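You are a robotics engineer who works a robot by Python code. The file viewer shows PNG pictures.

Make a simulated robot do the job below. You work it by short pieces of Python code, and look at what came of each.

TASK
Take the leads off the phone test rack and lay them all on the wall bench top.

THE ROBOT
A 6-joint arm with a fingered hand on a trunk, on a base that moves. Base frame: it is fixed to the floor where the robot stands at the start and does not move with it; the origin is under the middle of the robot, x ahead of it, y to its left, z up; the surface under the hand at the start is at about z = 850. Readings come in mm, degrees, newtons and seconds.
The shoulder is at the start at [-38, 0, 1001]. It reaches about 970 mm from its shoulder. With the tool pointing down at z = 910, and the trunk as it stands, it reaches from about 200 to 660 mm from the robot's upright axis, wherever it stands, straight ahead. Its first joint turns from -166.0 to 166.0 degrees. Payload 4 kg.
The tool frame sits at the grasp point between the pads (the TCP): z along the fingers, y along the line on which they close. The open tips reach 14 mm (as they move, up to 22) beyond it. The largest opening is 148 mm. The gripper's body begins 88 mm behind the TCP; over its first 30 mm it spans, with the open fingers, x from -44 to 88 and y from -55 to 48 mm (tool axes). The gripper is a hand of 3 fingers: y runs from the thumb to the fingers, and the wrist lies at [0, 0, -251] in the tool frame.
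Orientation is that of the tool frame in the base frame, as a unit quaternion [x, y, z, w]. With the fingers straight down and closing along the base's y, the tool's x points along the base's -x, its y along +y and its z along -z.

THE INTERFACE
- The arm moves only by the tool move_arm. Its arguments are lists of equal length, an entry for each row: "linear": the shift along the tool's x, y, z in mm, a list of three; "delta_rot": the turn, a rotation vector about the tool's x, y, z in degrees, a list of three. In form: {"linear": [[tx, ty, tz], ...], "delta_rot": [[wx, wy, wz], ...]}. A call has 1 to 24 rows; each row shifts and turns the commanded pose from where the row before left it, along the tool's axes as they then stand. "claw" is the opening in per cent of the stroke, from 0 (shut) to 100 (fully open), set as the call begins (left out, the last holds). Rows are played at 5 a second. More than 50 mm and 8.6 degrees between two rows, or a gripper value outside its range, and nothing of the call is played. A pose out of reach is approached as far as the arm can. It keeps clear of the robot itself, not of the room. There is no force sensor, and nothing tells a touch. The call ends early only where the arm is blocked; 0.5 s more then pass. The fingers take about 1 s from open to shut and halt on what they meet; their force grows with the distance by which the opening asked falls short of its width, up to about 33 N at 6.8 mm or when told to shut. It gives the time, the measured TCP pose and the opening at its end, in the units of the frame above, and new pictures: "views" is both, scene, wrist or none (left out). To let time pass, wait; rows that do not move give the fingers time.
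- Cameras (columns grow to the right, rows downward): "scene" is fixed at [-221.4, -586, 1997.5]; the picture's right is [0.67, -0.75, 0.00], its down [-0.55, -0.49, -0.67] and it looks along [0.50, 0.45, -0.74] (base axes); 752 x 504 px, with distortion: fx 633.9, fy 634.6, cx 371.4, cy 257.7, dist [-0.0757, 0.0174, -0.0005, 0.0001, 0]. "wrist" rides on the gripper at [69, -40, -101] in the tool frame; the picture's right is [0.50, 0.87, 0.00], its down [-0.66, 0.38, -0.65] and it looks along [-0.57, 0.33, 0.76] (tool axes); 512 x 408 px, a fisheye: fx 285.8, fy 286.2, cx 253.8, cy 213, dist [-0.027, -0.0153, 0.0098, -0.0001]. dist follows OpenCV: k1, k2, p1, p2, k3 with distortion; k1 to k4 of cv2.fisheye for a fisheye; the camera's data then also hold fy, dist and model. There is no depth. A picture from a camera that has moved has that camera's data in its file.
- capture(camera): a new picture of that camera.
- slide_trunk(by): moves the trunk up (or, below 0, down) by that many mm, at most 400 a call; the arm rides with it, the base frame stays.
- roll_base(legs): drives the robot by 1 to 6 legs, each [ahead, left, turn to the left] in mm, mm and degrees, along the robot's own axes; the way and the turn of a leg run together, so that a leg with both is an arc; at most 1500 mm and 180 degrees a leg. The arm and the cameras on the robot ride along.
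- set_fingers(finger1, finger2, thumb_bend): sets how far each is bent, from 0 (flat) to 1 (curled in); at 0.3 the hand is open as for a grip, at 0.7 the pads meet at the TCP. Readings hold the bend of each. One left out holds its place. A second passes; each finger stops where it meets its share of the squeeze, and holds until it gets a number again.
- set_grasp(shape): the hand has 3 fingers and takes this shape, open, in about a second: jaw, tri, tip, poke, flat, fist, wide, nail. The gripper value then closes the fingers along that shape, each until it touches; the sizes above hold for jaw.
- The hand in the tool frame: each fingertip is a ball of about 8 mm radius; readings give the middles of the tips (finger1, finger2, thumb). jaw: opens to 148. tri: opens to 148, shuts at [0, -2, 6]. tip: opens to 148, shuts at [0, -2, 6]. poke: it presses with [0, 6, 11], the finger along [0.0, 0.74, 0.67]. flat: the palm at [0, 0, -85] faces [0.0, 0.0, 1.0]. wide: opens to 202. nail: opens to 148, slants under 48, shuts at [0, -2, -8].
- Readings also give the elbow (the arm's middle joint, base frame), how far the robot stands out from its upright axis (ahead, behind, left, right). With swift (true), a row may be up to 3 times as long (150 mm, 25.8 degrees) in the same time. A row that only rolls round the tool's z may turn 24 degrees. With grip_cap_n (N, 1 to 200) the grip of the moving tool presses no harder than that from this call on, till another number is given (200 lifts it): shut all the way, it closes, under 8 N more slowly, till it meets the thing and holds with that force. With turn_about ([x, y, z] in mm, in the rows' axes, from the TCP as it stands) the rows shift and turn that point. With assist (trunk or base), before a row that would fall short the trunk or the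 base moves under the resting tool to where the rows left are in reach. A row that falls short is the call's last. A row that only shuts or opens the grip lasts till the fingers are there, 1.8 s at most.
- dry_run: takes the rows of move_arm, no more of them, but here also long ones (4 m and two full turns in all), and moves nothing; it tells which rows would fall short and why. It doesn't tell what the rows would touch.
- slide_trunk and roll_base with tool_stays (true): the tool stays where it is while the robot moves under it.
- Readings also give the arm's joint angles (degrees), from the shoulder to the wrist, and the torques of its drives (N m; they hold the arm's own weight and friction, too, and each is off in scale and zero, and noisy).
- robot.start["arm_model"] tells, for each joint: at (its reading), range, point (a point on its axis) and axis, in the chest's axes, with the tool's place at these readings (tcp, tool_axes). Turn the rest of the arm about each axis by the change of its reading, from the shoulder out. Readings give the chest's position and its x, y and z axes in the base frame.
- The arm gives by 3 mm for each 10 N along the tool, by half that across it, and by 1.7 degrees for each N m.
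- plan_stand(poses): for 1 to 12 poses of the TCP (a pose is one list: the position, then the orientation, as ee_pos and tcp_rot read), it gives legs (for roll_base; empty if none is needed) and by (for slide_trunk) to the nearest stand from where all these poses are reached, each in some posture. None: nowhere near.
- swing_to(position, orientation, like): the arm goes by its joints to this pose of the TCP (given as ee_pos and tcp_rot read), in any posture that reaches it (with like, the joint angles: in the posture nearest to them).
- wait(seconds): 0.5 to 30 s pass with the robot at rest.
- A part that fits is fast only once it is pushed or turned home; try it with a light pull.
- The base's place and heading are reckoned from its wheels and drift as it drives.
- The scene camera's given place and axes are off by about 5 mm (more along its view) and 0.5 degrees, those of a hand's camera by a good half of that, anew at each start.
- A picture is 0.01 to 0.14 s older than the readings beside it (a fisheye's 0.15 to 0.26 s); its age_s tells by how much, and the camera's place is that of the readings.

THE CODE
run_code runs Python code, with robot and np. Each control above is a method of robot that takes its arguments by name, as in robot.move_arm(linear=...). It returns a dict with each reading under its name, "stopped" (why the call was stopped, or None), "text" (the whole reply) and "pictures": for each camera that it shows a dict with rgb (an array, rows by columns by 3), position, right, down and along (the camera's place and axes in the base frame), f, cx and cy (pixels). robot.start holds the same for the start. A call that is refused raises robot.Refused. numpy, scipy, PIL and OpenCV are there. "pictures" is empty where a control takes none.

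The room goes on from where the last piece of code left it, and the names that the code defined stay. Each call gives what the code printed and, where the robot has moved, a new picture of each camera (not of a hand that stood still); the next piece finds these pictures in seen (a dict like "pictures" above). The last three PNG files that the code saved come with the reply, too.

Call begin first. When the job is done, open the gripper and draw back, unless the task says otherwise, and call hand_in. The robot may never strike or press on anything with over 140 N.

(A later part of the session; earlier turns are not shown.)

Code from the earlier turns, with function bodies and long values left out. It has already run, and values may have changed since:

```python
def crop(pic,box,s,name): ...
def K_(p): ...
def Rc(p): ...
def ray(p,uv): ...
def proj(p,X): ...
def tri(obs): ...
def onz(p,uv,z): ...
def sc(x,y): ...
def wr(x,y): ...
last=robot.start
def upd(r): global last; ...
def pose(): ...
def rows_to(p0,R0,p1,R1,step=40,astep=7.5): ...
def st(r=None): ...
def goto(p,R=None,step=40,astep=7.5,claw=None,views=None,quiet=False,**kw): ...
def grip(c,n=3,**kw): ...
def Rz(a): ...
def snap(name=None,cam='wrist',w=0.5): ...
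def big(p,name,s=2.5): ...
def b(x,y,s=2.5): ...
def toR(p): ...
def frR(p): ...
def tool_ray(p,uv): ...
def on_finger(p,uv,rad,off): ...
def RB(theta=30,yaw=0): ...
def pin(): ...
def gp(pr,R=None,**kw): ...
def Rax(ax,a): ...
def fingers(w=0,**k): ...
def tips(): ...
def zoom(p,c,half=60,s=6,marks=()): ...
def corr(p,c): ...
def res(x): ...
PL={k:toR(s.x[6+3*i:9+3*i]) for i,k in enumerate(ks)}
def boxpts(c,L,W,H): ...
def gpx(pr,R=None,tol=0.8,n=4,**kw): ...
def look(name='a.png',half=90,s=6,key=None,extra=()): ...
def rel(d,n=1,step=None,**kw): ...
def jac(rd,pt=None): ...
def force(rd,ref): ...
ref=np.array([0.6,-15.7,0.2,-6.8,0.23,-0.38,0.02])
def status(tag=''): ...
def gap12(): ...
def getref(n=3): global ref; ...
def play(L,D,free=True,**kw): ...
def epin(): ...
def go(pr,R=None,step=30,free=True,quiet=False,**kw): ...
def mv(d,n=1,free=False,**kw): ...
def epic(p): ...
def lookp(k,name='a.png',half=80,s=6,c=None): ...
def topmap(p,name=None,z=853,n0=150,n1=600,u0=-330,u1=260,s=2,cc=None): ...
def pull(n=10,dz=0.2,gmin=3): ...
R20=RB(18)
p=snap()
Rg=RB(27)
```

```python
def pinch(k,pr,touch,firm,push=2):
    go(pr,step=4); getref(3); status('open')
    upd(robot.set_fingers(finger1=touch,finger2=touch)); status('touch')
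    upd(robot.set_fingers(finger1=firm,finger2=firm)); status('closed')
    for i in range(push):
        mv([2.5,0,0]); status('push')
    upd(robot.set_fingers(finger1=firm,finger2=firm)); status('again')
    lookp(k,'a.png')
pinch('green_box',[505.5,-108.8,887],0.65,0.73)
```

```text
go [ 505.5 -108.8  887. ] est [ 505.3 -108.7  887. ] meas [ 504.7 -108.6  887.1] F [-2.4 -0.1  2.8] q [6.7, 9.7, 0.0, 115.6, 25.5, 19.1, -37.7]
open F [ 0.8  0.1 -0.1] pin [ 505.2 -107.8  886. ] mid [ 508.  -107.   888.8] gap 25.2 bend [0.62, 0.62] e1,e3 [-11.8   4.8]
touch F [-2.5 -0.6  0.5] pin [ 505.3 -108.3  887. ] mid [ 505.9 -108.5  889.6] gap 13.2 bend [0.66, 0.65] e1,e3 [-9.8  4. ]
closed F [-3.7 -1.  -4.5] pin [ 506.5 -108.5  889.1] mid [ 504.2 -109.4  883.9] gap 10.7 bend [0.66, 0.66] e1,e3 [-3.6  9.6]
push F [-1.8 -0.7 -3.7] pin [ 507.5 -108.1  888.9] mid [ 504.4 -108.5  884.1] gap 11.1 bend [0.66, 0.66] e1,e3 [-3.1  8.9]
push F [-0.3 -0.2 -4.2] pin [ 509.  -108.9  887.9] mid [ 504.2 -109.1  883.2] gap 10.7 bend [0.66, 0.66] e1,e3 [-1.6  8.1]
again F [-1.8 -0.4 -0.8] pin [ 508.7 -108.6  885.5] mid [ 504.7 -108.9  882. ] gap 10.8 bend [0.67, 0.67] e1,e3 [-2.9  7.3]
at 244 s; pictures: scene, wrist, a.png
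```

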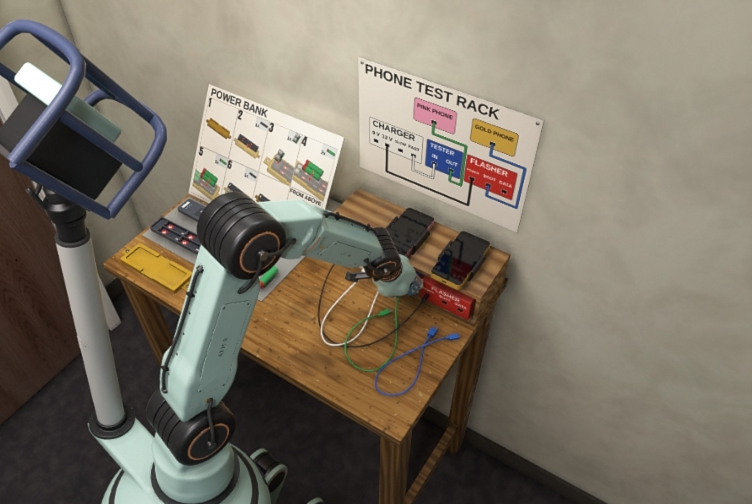

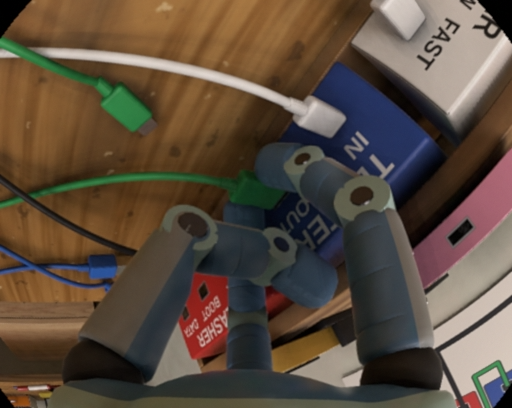

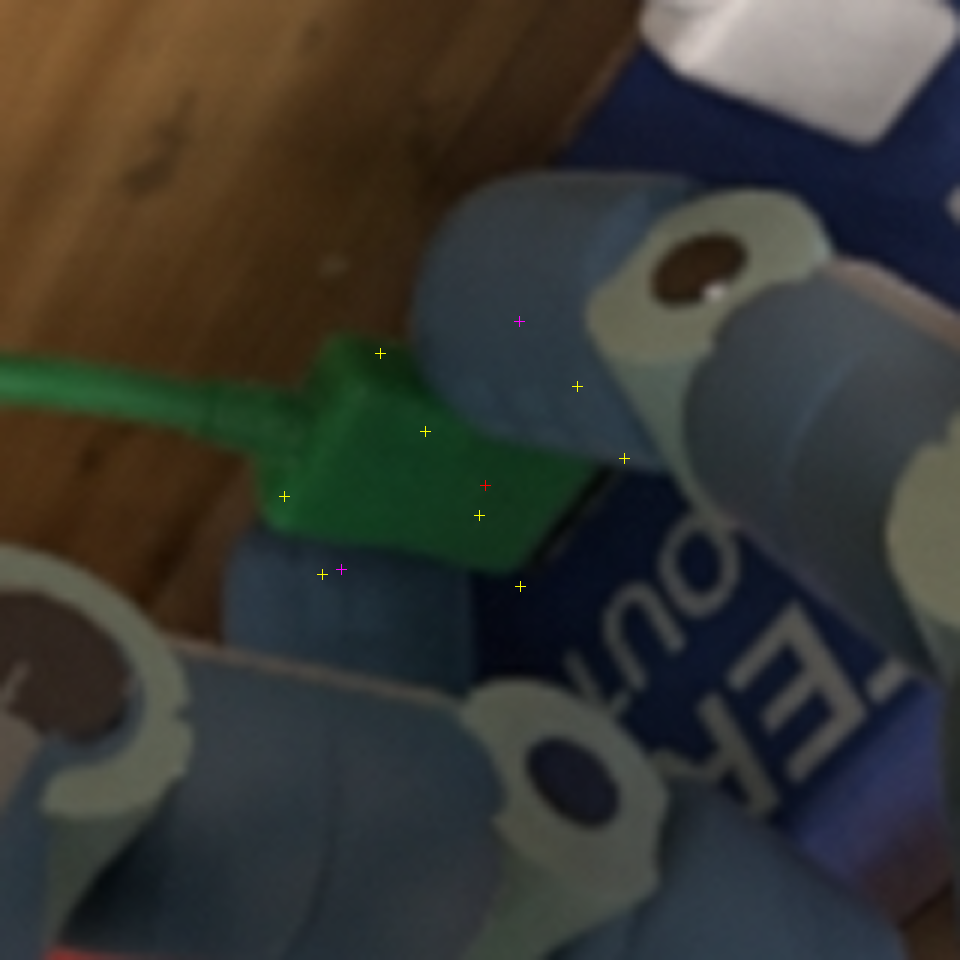

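```python
mv([1,0,3],2); status('up')
pull(10,0.1,6)
lookp('green_box','a.png');
```

```text
up F [ 0.5 -1.1  1.8] pin [ 509.8 -108.2  889.3] mid [ 504.6 -108.2  886.3] gap 9.9 bend [0.67, 0.67] e1,e3 [-2.   6.3]
0 F [-1.3 -1.5  0.3] pin [ 509.3 -108.4  889.2] mid [ 504.2 -108.1  885.9] gap 10.4 bend [0.67, 0.67] e1,e3 [-1.9  6.5]
1 F [-3.9 -0.9  1.8] pin [ 508.7 -109.4  891. ] mid [ 505.  -108.8  887.9] gap 11.1 bend [0.66, 0.67] e1,e3 [-3.4  7.1]
2 F [-5.1 -0.1  1.8] pin [ 507.4 -108.7  889. ] mid [ 504.5 -108.3  886.1] gap 10.4 bend [0.66, 0.67] e1,e3 [-4.2  7.3]
3 F [-8.1 -0.4  2.7] pin [ 505.4 -108.7  889.5] mid [ 504.6 -107.8  887. ] gap 12.2 bend [0.65, 0.66] e1,e3 [-6.2  7.8]
4 F [-8.8 -0.4  1.6] pin [ 504.1 -110.1  890.6] mid [ 503.8 -109.7  888.1] gap 11.3 bend [0.65, 0.66] e1,e3 [-6.7  8.1]
5 F [-10.   -0.7   1.4] pin [ 502.9 -108.8  888.8] mid [ 503.7 -107.9  887. ] gap 11.4 bend [0.64, 0.66] e1,e3 [-7.8  7.9]
6 F [-9.6 -0.2  1.2] pin [ 501.2 -109.1  889.2] mid [ 502.  -108.3  887.4] gap 11.4 bend [0.64, 0.66] e1,e3 [-7.8  7.9]
7 F [-5.9 -0.7  0.7] pin [ 497.8 -108.4  890.6] mid [ 496.8 -107.9  888.7] gap 6.7 bend [0.66, 0.68] e1,e3 [-6.2  7.2]
8 F [-7.3  0.4  2. ] pin [ 496.7 -108.4  890.2] mid [ 496.8 -107.2  889.4] gap 6.1 bend [0.66, 0.68] e1,e3 [-7.8  6.8]
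9 F [-7.2 -0.2  0.1] pin [ 494.1 -109.1  890.8] mid [ 494.5 -107.7  890.1] gap 6.4 bend [0.65, 0.68] e1,e3 [-8.   6.8]
at 251 s; pictures: scene, wrist, a.png
```

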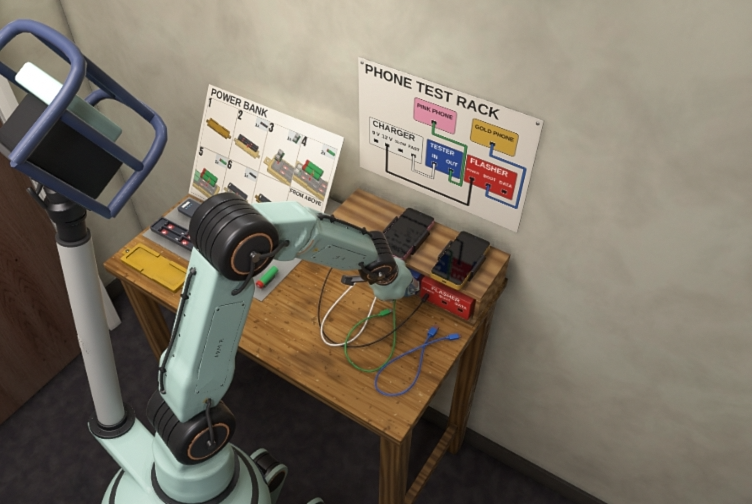

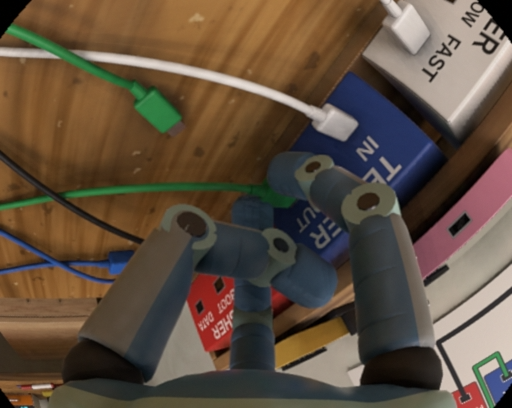

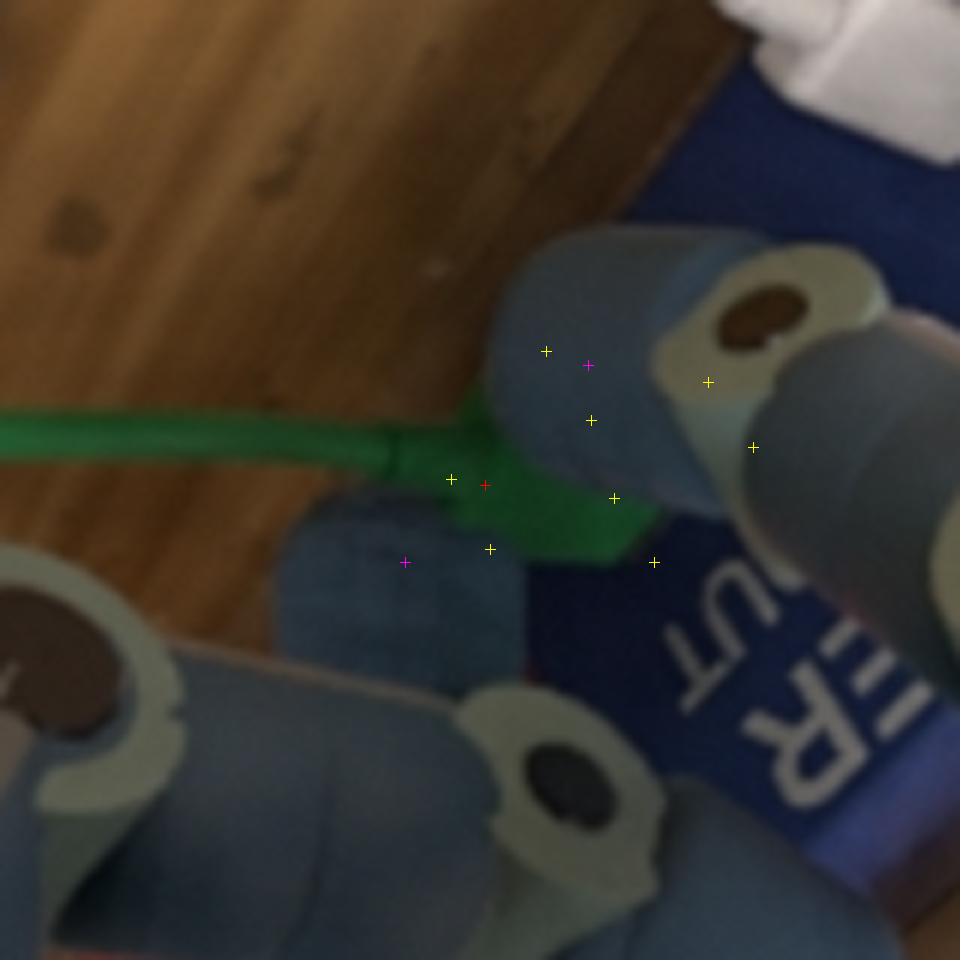

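```python
upd(robot.set_fingers(finger1=0.615,finger2=0.615)); status('open')
go([500,-108.8,886],step=4)
lookp('green_box','b.png')
pinch('green_box',[505.5,-108.8,886],0.66,0.77,3)
```

```text
open F [-0.9 -0.3 -2.1] pin [ 491.7 -107.5  890.8] mid [ 496.8 -107.6  892.5] gap 28.2 bend [0.6, 0.61] e1,e3 [-13.3   6.8]
go [ 500.  -108.8  886. ] est [ 500.2 -108.8  886. ] meas [ 500.6 -108.7  886. ] F [-2.2 -0.4 -0.1] q [6.9, 9.4, 0.0, 116.5, 26.4, 18.8, -38.7]
go [ 505.5 -108.8  886. ] est [ 505.5 -108.6  886.1] meas [ 505.6 -108.   886.5] F [-1.2  0.  -0. ] q [6.5, 9.8, 0.0, 115.6, 25.4, 18.9, -37.4]
open F [ 0.5 -0.3 -0. ] pin [ 505.  -106.8  886.4] mid [ 509.  -106.1  888.8] gap 26.6 bend [0.61, 0.62] e1,e3 [-12.6   5.6]
touch F [-5.8 -0.  -1.2] pin [ 506.  -107.8  887. ] mid [ 506.4 -106.9  884.2] gap 12.5 bend [0.64, 0.65] e1,e3 [-7.2  8.7]
closed F [-9.5 -1.  -1. ] pin [ 507.7 -107.   886.5] mid [ 505.8 -107.1  883.4] gap 11.7 bend [0.65, 0.66] e1,e3 [-4.9  7.9]
push F [-6.6 -0.8 -1.5] pin [ 508.6 -108.4  886.1] mid [ 506.4 -108.5  882.8] gap 11.6 bend [0.66, 0.66] e1,e3 [-4.6  7.9]
push F [-3.5 -0.9 -2.1] pin [ 509.9 -107.9  885.2] mid [ 506.5 -107.2  881.9] gap 11.7 bend [0.66, 0.67] e1,e3 [-3.5  7.4]
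push F [-1.8 -1.6 -1.5] pin [ 511.2 -108.1  885.2] mid [ 506.3 -107.9  881.6] gap 11.6 bend [0.66, 0.67] e1,e3 [-2.  7.]
again F [-3.9 -1.1  0.3] pin [ 513.8 -109.1  887.4] mid [ 508.2 -108.3  884.5] gap 9.7 bend [0.67, 0.68] e1,e3 [-1.7  6.1]
at 261 s; pictures: scene, wrist, b.png, a.png
```

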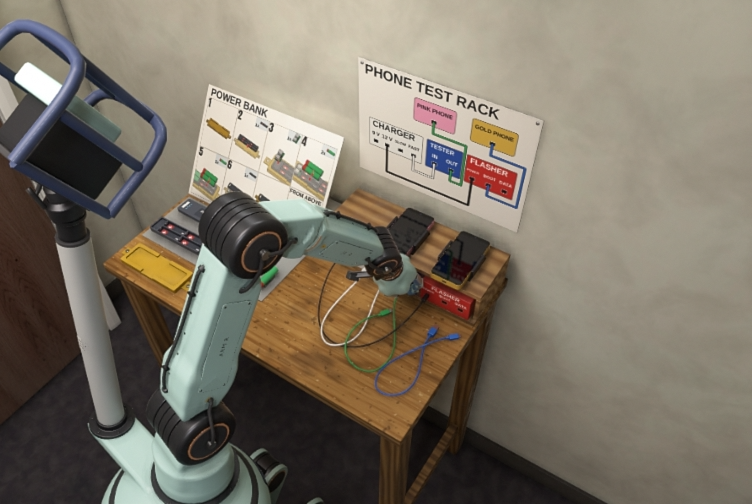

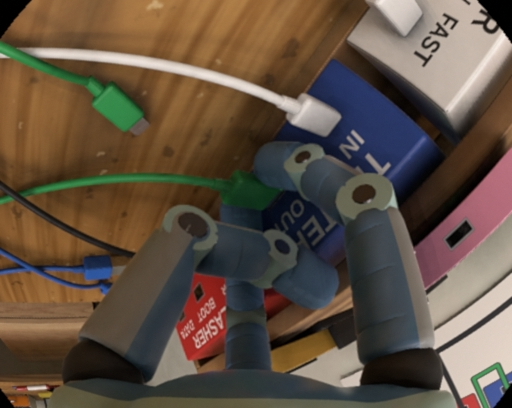

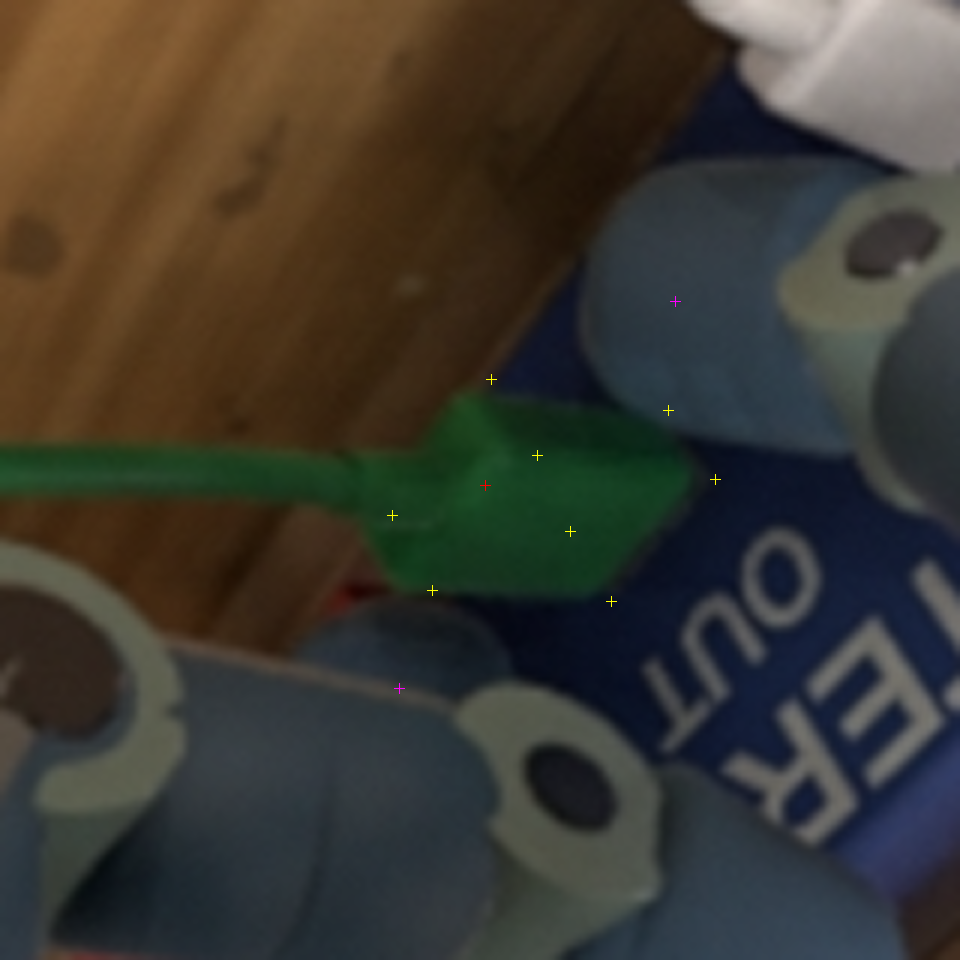

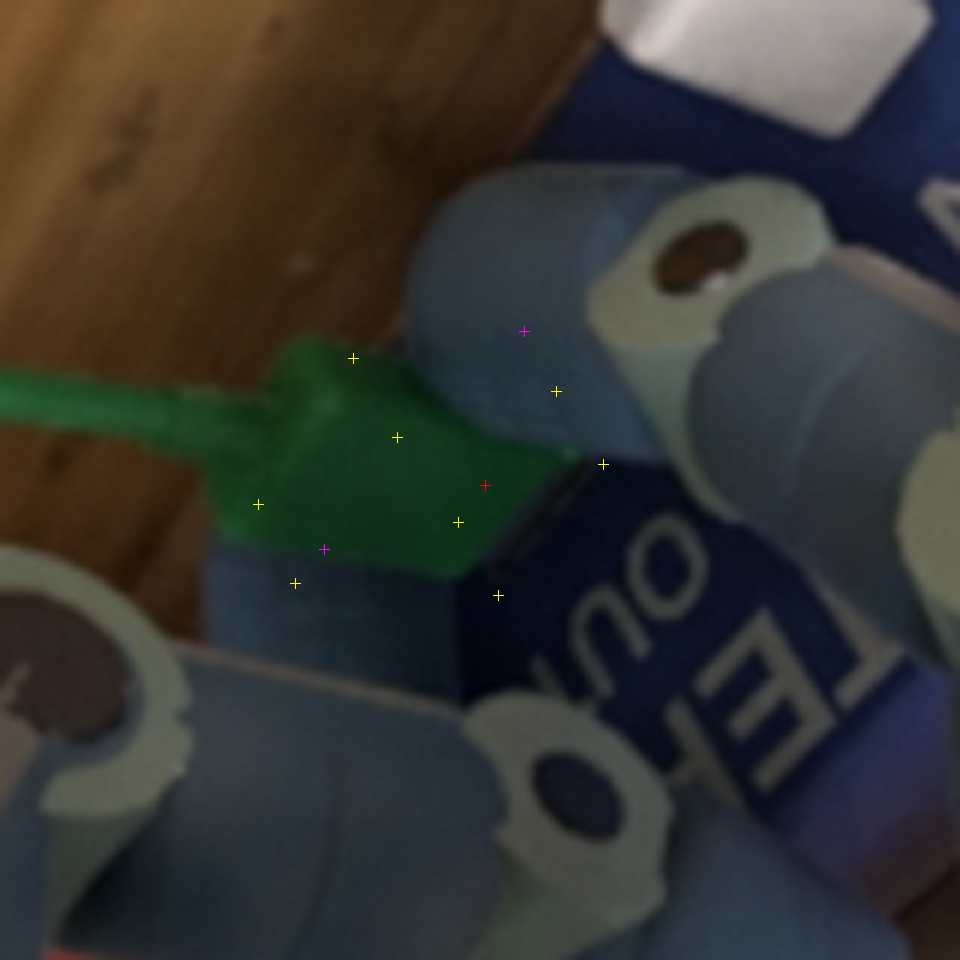

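```python
pull(10,0.0,6)
lookp('green_box','a.png');
```

```text
0 F [-6.6 -0.6  0.2] pin [ 512.3 -107.7  885.6] mid [ 506.8 -106.7  882.5] gap 9.5 bend [0.67, 0.68] e1,e3 [-1.7  6.2]
1 F [-8.9 -1.2 -0.8] pin [ 509.7 -108.4  886.1] mid [ 506.1 -107.9  882.9] gap 10.4 bend [0.66, 0.67] e1,e3 [-3.4  7.2]
2 F [-10.4  -0.9   1.1] pin [ 508.8 -108.5  886.9] mid [ 505.9 -107.4  884.2] gap 10.2 bend [0.66, 0.67] e1,e3 [-4.2  7.1]
3 F [-10.7  -0.7  -0.9] pin [ 507.7 -107.8  886.4] mid [ 505.2 -107.7  883.7] gap 10.6 bend [0.66, 0.67] e1,e3 [-4.5  7.2]
4 F [-4.1 -0.8  0.5] pin [ 503.9 -108.1  886.8] mid [ 499.5 -107.3  884.2] gap 10.7 bend [0.67, 0.68] e1,e3 [-2.8  6.3]
5 F [-4.5 -1.1 -0.5] pin [ 501.1 -107.9  886.7] mid [ 496.7 -107.1  884.1] gap 10.7 bend [0.67, 0.68] e1,e3 [-2.8  6.3]
6 F [-4.5 -0.7  0.2] pin [ 499.6 -108.3  885. ] mid [ 495.2 -107.5  882.4] gap 10.7 bend [0.67, 0.68] e1,e3 [-2.8  6.3]
7 F [-4.2 -0.7 -0.4] pin [ 497.8 -107.9  884.6] mid [ 493.3 -107.1  882. ] gap 10.7 bend [0.67, 0.68] e1,e3 [-2.8  6.3]
8 F [-4.4 -0.3 -0.2] pin [ 494.6 -107.8  885.1] mid [ 490.1 -107.   882.5] gap 10.7 bend [0.67, 0.68] e1,e3 [-2.8  6.3]
9 F [-3.7  0.2 -1.1] pin [ 492.3 -108.9  885.2] mid [ 487.8 -108.1  882.6] gap 10.7 bend [0.67, 0.68] e1,e3 [-2.8  6.3]
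at 268 s; pictures: scene, wrist, a.png
```

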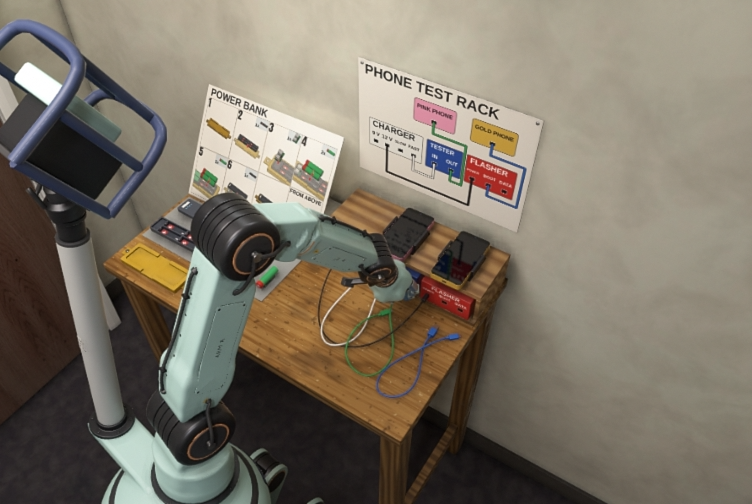

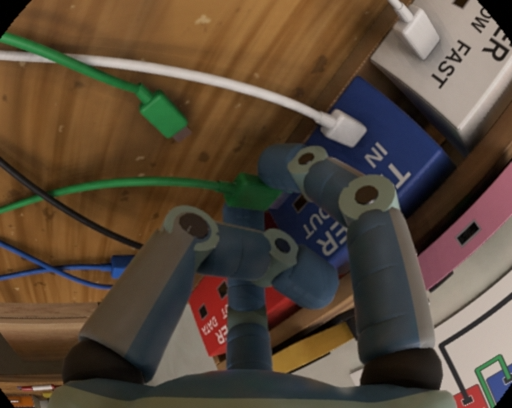

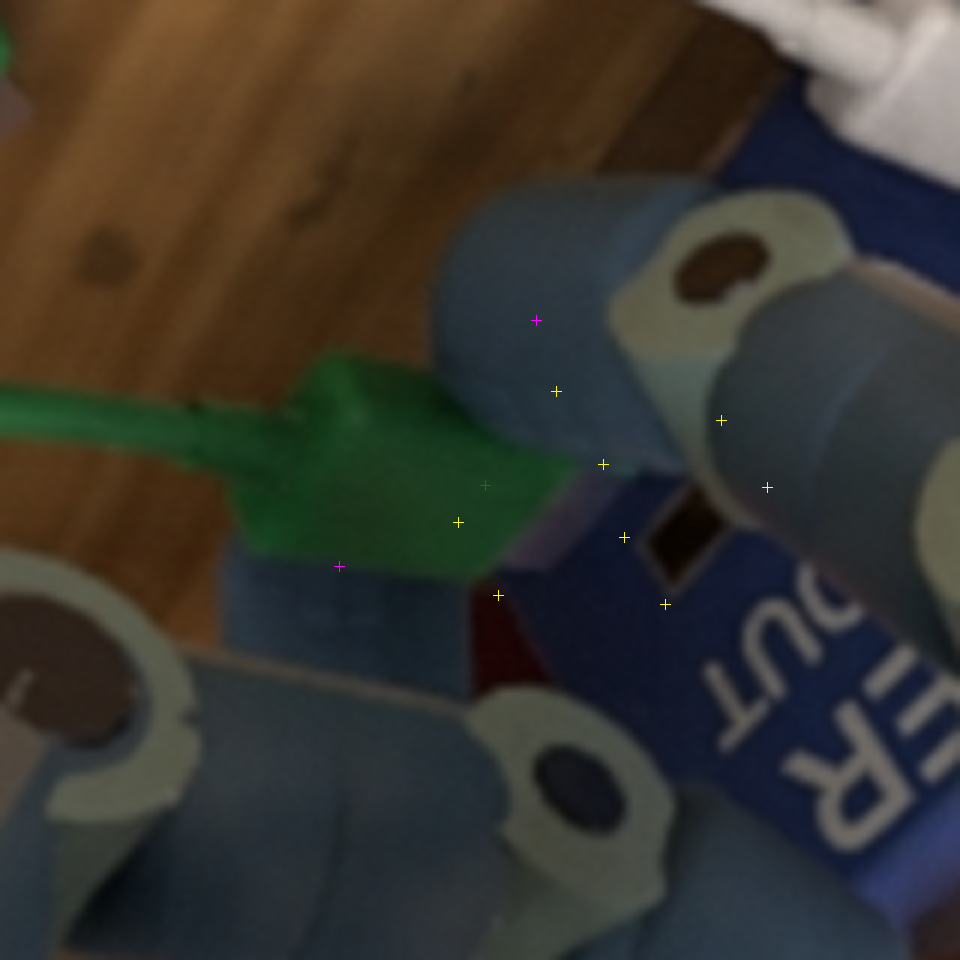

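```python
go([478,-120,876],RB(22),step=6); status()
go([475,-124,863],step=5); status()
upd(robot.set_fingers(finger1=0.62,finger2=0.62)); status()
go([473,-124,905],step=15)
go([465,-60,1000],RB(27))
topmap(snap(cam='scene'),'a.png');
```

```text
go [ 478. -120.  876.] est [ 478.1 -119.8  875.4] meas [ 478.3 -119.4  874. ] F [-4.7 -0.5 -0.2] q [8.7, 9.4, 0.0, 116.7, 22.0, 22.8, -36.0]
 F [-4.7 -0.5 -0.2] pin [ 478.3 -119.4  874. ] mid [ 473.6 -118.6  871.8] gap 10.7 bend [0.67, 0.68] e1,e3 [-2.8  6.3]
go [ 475. -124.  863.] est [ 474.9 -123.9  862.9] meas [ 474.6 -123.8  862.7] F [-3.7 -0.1 -1.5] q [9.4, 10.5, 0.0, 117.6, 24.6, 21.3, -39.3]
 F [-3.7 -0.1 -1.5] pin [ 474.6 -123.8  862.7] mid [ 470.  -122.9  860.5] gap 10.7 bend [0.67, 0.68] e1,e3 [-2.8  6.3]
 F [-3.2 -1.7  0.4] pin [ 474.3 -123.7  862.7] mid [ 475.8 -123.8  863.3] gap 23.3 bend [0.62, 0.63] e1,e3 [-9.6  6. ]
go [ 473. -124.  905.] est [ 473.4 -124.4  905.2] meas [ 474.3 -125.2  905.8] F [-2.2 -0.1 -2.1] q [9.7, 6.1, 0.0, 115.6, 19.6, 27.3, -34.1]
go [ 465.  -60. 1000.] est [ 465.7  -60.1 1000.2] meas [ 467.3  -60.5 1000.6] F [ 0.7 -1.4 -6.1] q [0.7, -6.6, 0.0, 116.2, 7.8, 32.8, -15.1]
at 274 s; pictures: scene, wrist, a.png
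```

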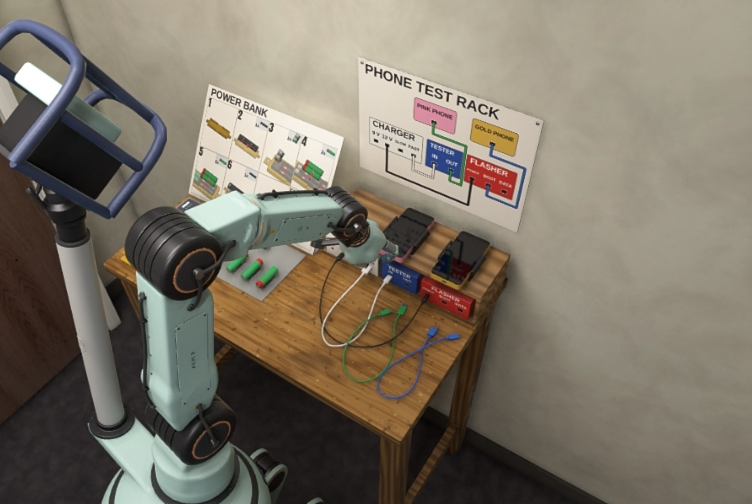

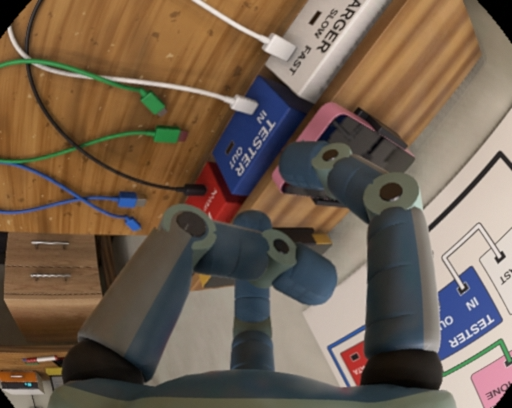

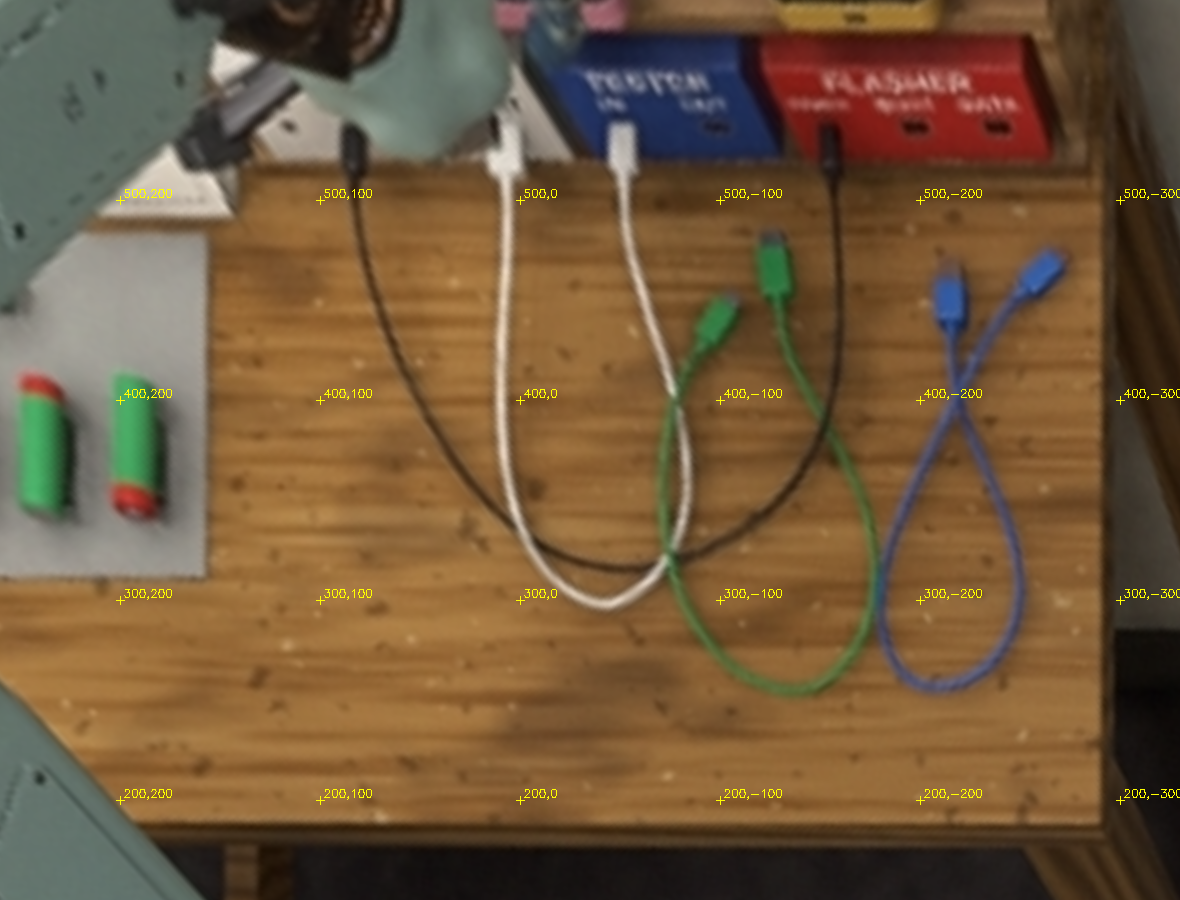

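```python
def approach(k,opn):
    u=PL[k][1]
    upd(robot.set_fingers(finger1=opn,finger2=opn))
    go([475,u,930],Rg,step=20,quiet=True);go([488,u,906],Rg,step=10,quiet=True);go([496,u,894],Rg,step=8,quiet=True);go([501,u,887],Rg,step=5)
    lookp(k,'b.png')
approach('white_t',0.625)
pinch('white_t',[505,-63.7,887],0.67,0.75,2)
```

```text
go [501.  -63.5 887. ] est [501.  -63.4 887. ] meas [500.9 -63.1 887. ] F [-2.5 -1.2 -1.6] q [0.6, 7.8, 0.0, 118.5, 16.4, 16.2, -24.1]
go [505.  -63.7 887. ] est [504.8 -63.5 886.9] meas [504.2 -63.  886.7] F [-1.1 -0.8 -3.3] q [0.5, 8.2, 0.0, 117.8, 16.0, 16.5, -23.6]
open F [-0.4 -0.4  0.2] pin [504.1 -63.  886.7] mid [506.7 -62.9 888. ] gap 22.9 bend [0.62, 0.62] e1,e3 [-10.9   6. ]
touch F [-0.7  0.8 -1. ] pin [504.6 -63.1 886.7] mid [502.8 -63.  885.7] gap 7.7 bend [0.67, 0.67] e1,e3 [-5.9  6.1]
closed F [-6.1 -0.   0.1] pin [506.6 -62.6 889.1] mid [503.4 -62.  887.4] gap 8.1 bend [0.68, 0.68] e1,e3 [-4.4  6. ]
push F [-3.6  0.6 -0.4] pin [507.9 -62.7 887.8] mid [503.3 -62.9 887.1] gap 8.2 bend [0.69, 0.68] e1,e3 [-3.6  4.6]
push F [ 0.3  1.3 -1.4] pin [510.1 -63.1 887.4] mid [503.8 -62.6 885.2] gap 7.3 bend [0.69, 0.69] e1,e3 [-1.4  5.1]
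again F [-1.2 -0.   0.5] pin [510.3 -63.  887.4] mid [504.  -62.5 885.2] gap 7.3 bend [0.69, 0.69] e1,e3 [-1.4  5.1]
at 286 s; pictures: scene, wrist, b.png, a.png
```

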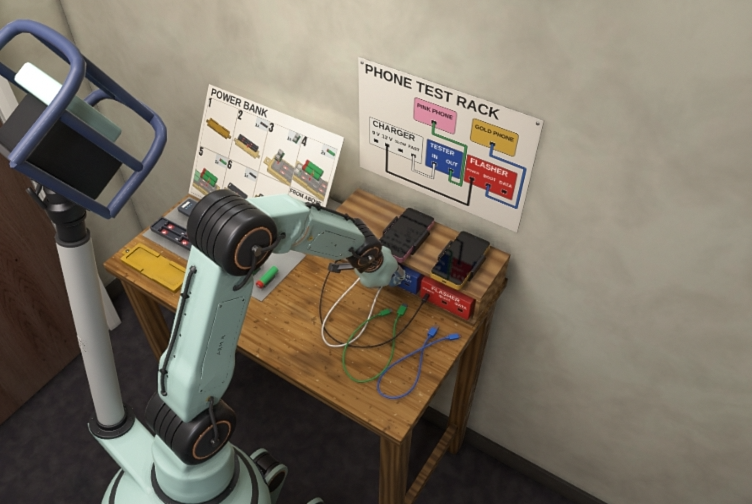

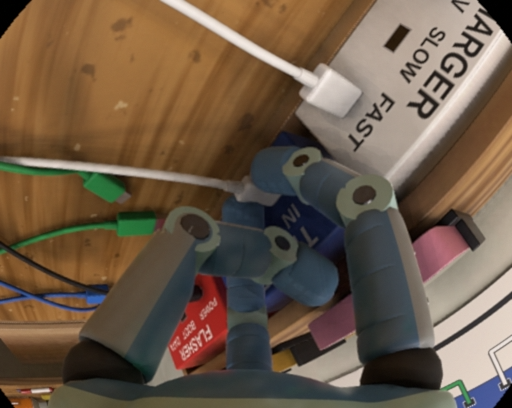

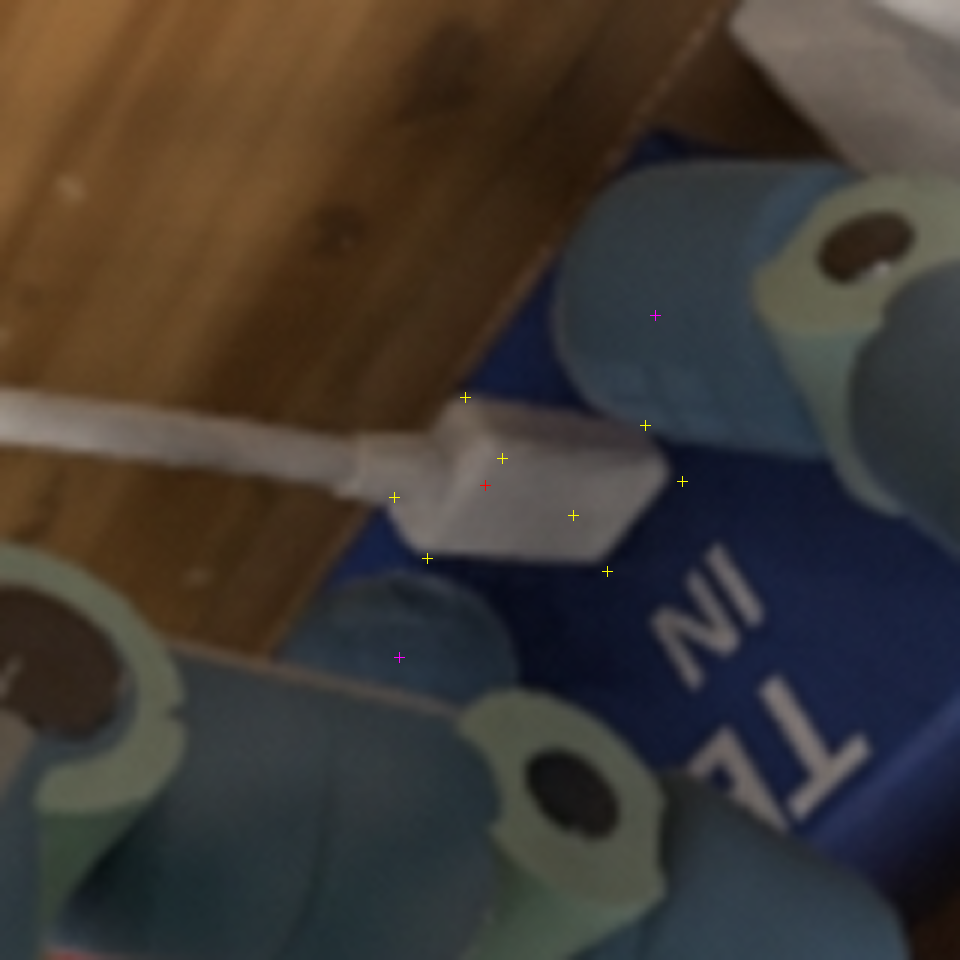

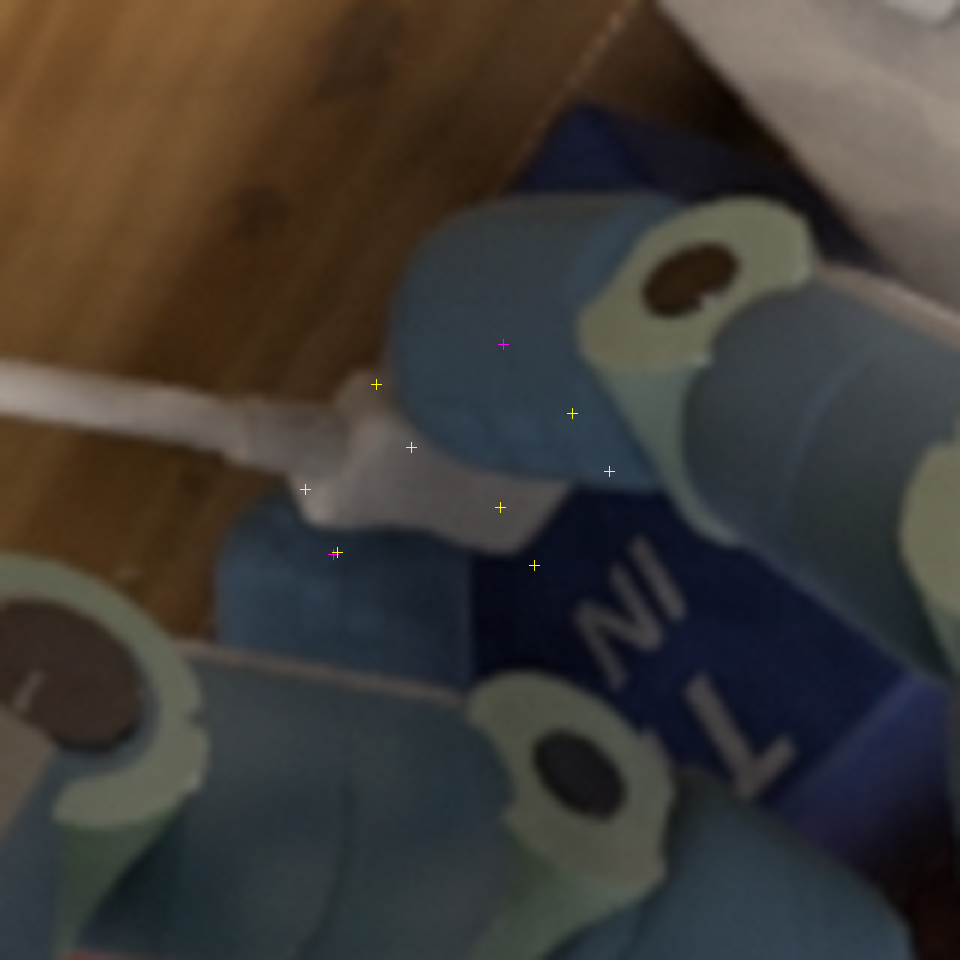

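```python
pull(9,0.0,3)
lookp('white_t','a.png');
```

```text
0 F [-2.7  0.2 -0.2] pin [507.9 -63.8 888.4] mid [502.1 -63.4 886.6] gap 6.0 bend [0.69, 0.69] e1,e3 [-2.   4.9]
1 F [-5.4 -0.5  0.8] pin [508.6 -63.3 887.3] mid [503.3 -63.1 886. ] gap 6.4 bend [0.69, 0.69] e1,e3 [-2.7  4.8]
2 F [-6.5  1.2  0.1] pin [506.2 -63.7 886.9] mid [502. -63. 886.] gap 6.2 bend [0.68, 0.68] e1,e3 [-3.8  4.9]
3 F [-9.  -1.3  0.3] pin [504.3 -65.7 887.5] mid [501.5 -65.4 886.4] gap 7.1 bend [0.68, 0.68] e1,e3 [-5.   5.7]
4 F [-1.  -0.8  0.6] pin [499.5 -64.3 886.1] mid [493.8 -65.3 884.3] gap 8.0 bend [0.69, 0.68] e1,e3 [-2.   4.9]
at 290 s; pictures: scene, wrist, a.png
```

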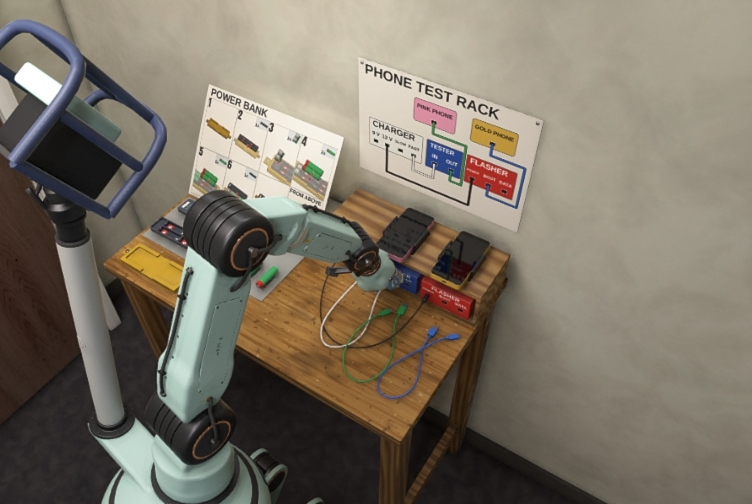

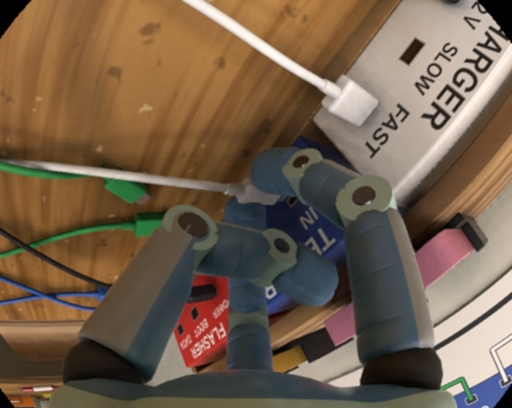

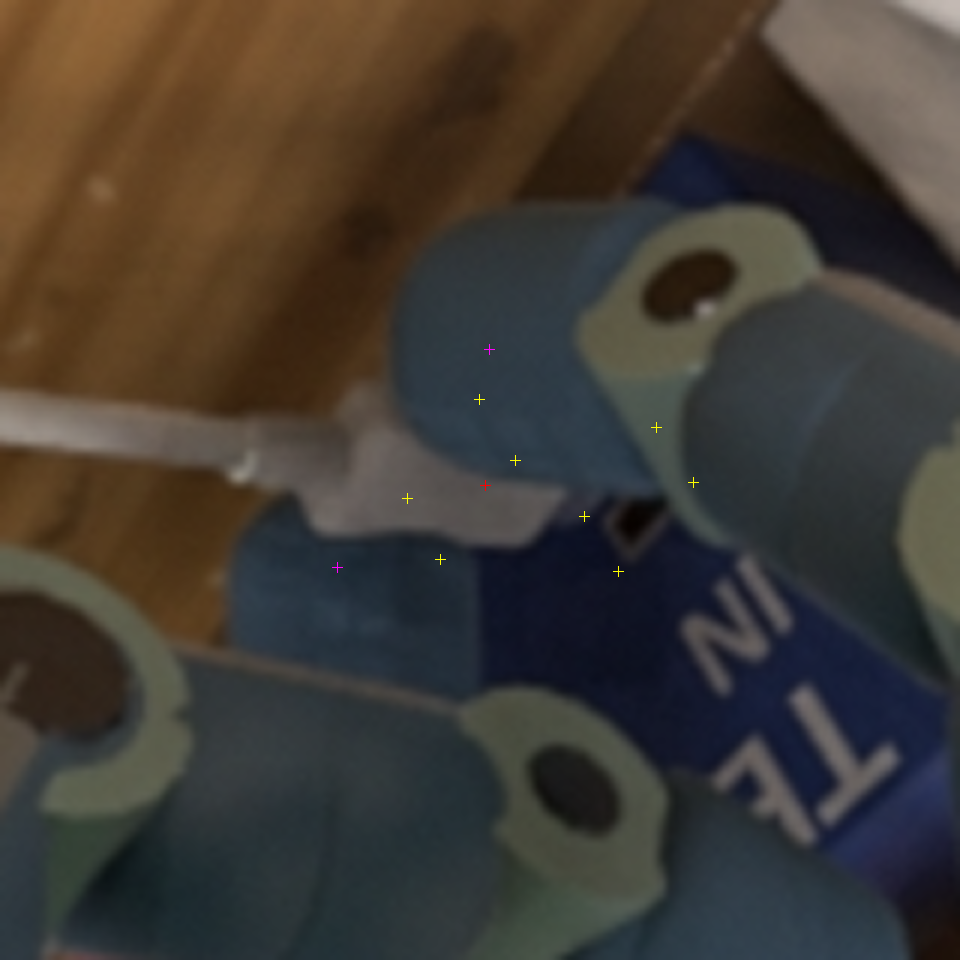

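```python
mv([-12,0,0],2)
go([476,-46,876],RB(22),step=6)
go([473,-41,863],step=5); status()
upd(robot.set_fingers(finger1=0.63,finger2=0.63)); status()
go([471,-41,910],step=15)
approach('white_ch',0.615)
pinch('white_ch',[504.5,-7,886.3],0.66,0.77,3)
```

```text
go [476. -46. 876.] est [476.1 -46.3 876.3] meas [476.3 -47.1 877. ] F [ 0.2  0.9 -1. ] q [-1.8, 7.0, 0.0, 119.9, 6.6, 19.9, -13.0]
go [473. -41. 863.] est [473.1 -41.2 863.2] meas [473.5 -41.7 863.6] F [-0.4 -0.6 -1.1] q [-2.7, 8.0, 0.0, 121.4, 6.2, 17.4, -12.0]
 F [-0.4 -0.6 -1.1] pin [473.5 -41.7 863.6] mid [467.2 -42.3 861.9] gap 7.2 bend [0.69, 0.68] e1,e3 [-1.6  5.2]
 F [ 2.4  0.6 -0.8] pin [472.9 -40.5 862.8] mid [474.1 -40.8 863.5] gap 20.4 bend [0.64, 0.62] e1,e3 [-9.3  5.8]
go [471. -41. 910.] est [471.1 -40.7 909.7] meas [471.2 -39.9 909.2] F [-0.8 -0.4 -0. ] q [-2.8, 3.1, 0.0, 119.1, 4.2, 24.5, -9.8]
go [501.   -6.9 887. ] est [500.9  -6.9 886.7] meas [500.8  -6.7 886.1] F [ 1.9 -0.5 -2.6] q [-7.9, 7.2, 0.0, 119.5, -3.8, 15.1, 1.9]
go [504.5  -7.  886.3] est [504.2  -7.  886.6] meas [503.5  -7.1 887.4] F [ 0.5 -0.5 -0.6] q [-7.9, 7.6, 0.0, 118.8, -3.7, 15.4, 1.7]
open F [ 0.3 -0.6 -0.5] pin [503.2  -7.1 887.3] mid [507.7  -7.2 889. ] gap 27.6 bend [0.61, 0.61] e1,e3 [-12.8   6.6]
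touch F [-2.1 -1.9 -0.2] pin [503.8  -7.  887.3] mid [503.6  -7.7 887. ] gap 11.5 bend [0.66, 0.65] e1,e3 [-7.7  6.2]
closed F [-7.4 -0.9  0.9] pin [506.9  -7.1 886.3] mid [503.9  -6.1 885.6] gap 11.1 bend [0.67, 0.67] e1,e3 [-5.   5.3]
push F [-4.5 -1.   0.8] pin [507.3  -8.6 886.8] mid [502.7  -8.2 885.6] gap 9.2 bend [0.67, 0.68] e1,e3 [-3.3  4.9]
push F [-1.5 -0.8  0. ] pin [509.3  -5.8 887.7] mid [504.1  -4.9 886.9] gap 11.2 bend [0.68, 0.68] e1,e3 [-3.   4.3]
push F [ 0.5 -1.  -0.4] pin [510.4  -7.5 887.2] mid [504.6  -7.2 885.7] gap 12.0 bend [0.68, 0.69] e1,e3 [-2.1  4.7]
again F [-1.2 -0.6  0.2] pin [510.9  -7.6 887.4] mid [503.8  -6.8 885.7] gap 10.1 bend [0.68, 0.69] e1,e3 [-0.9  4.2]
at 307 s; pictures: scene, wrist, b.png, a.png
```

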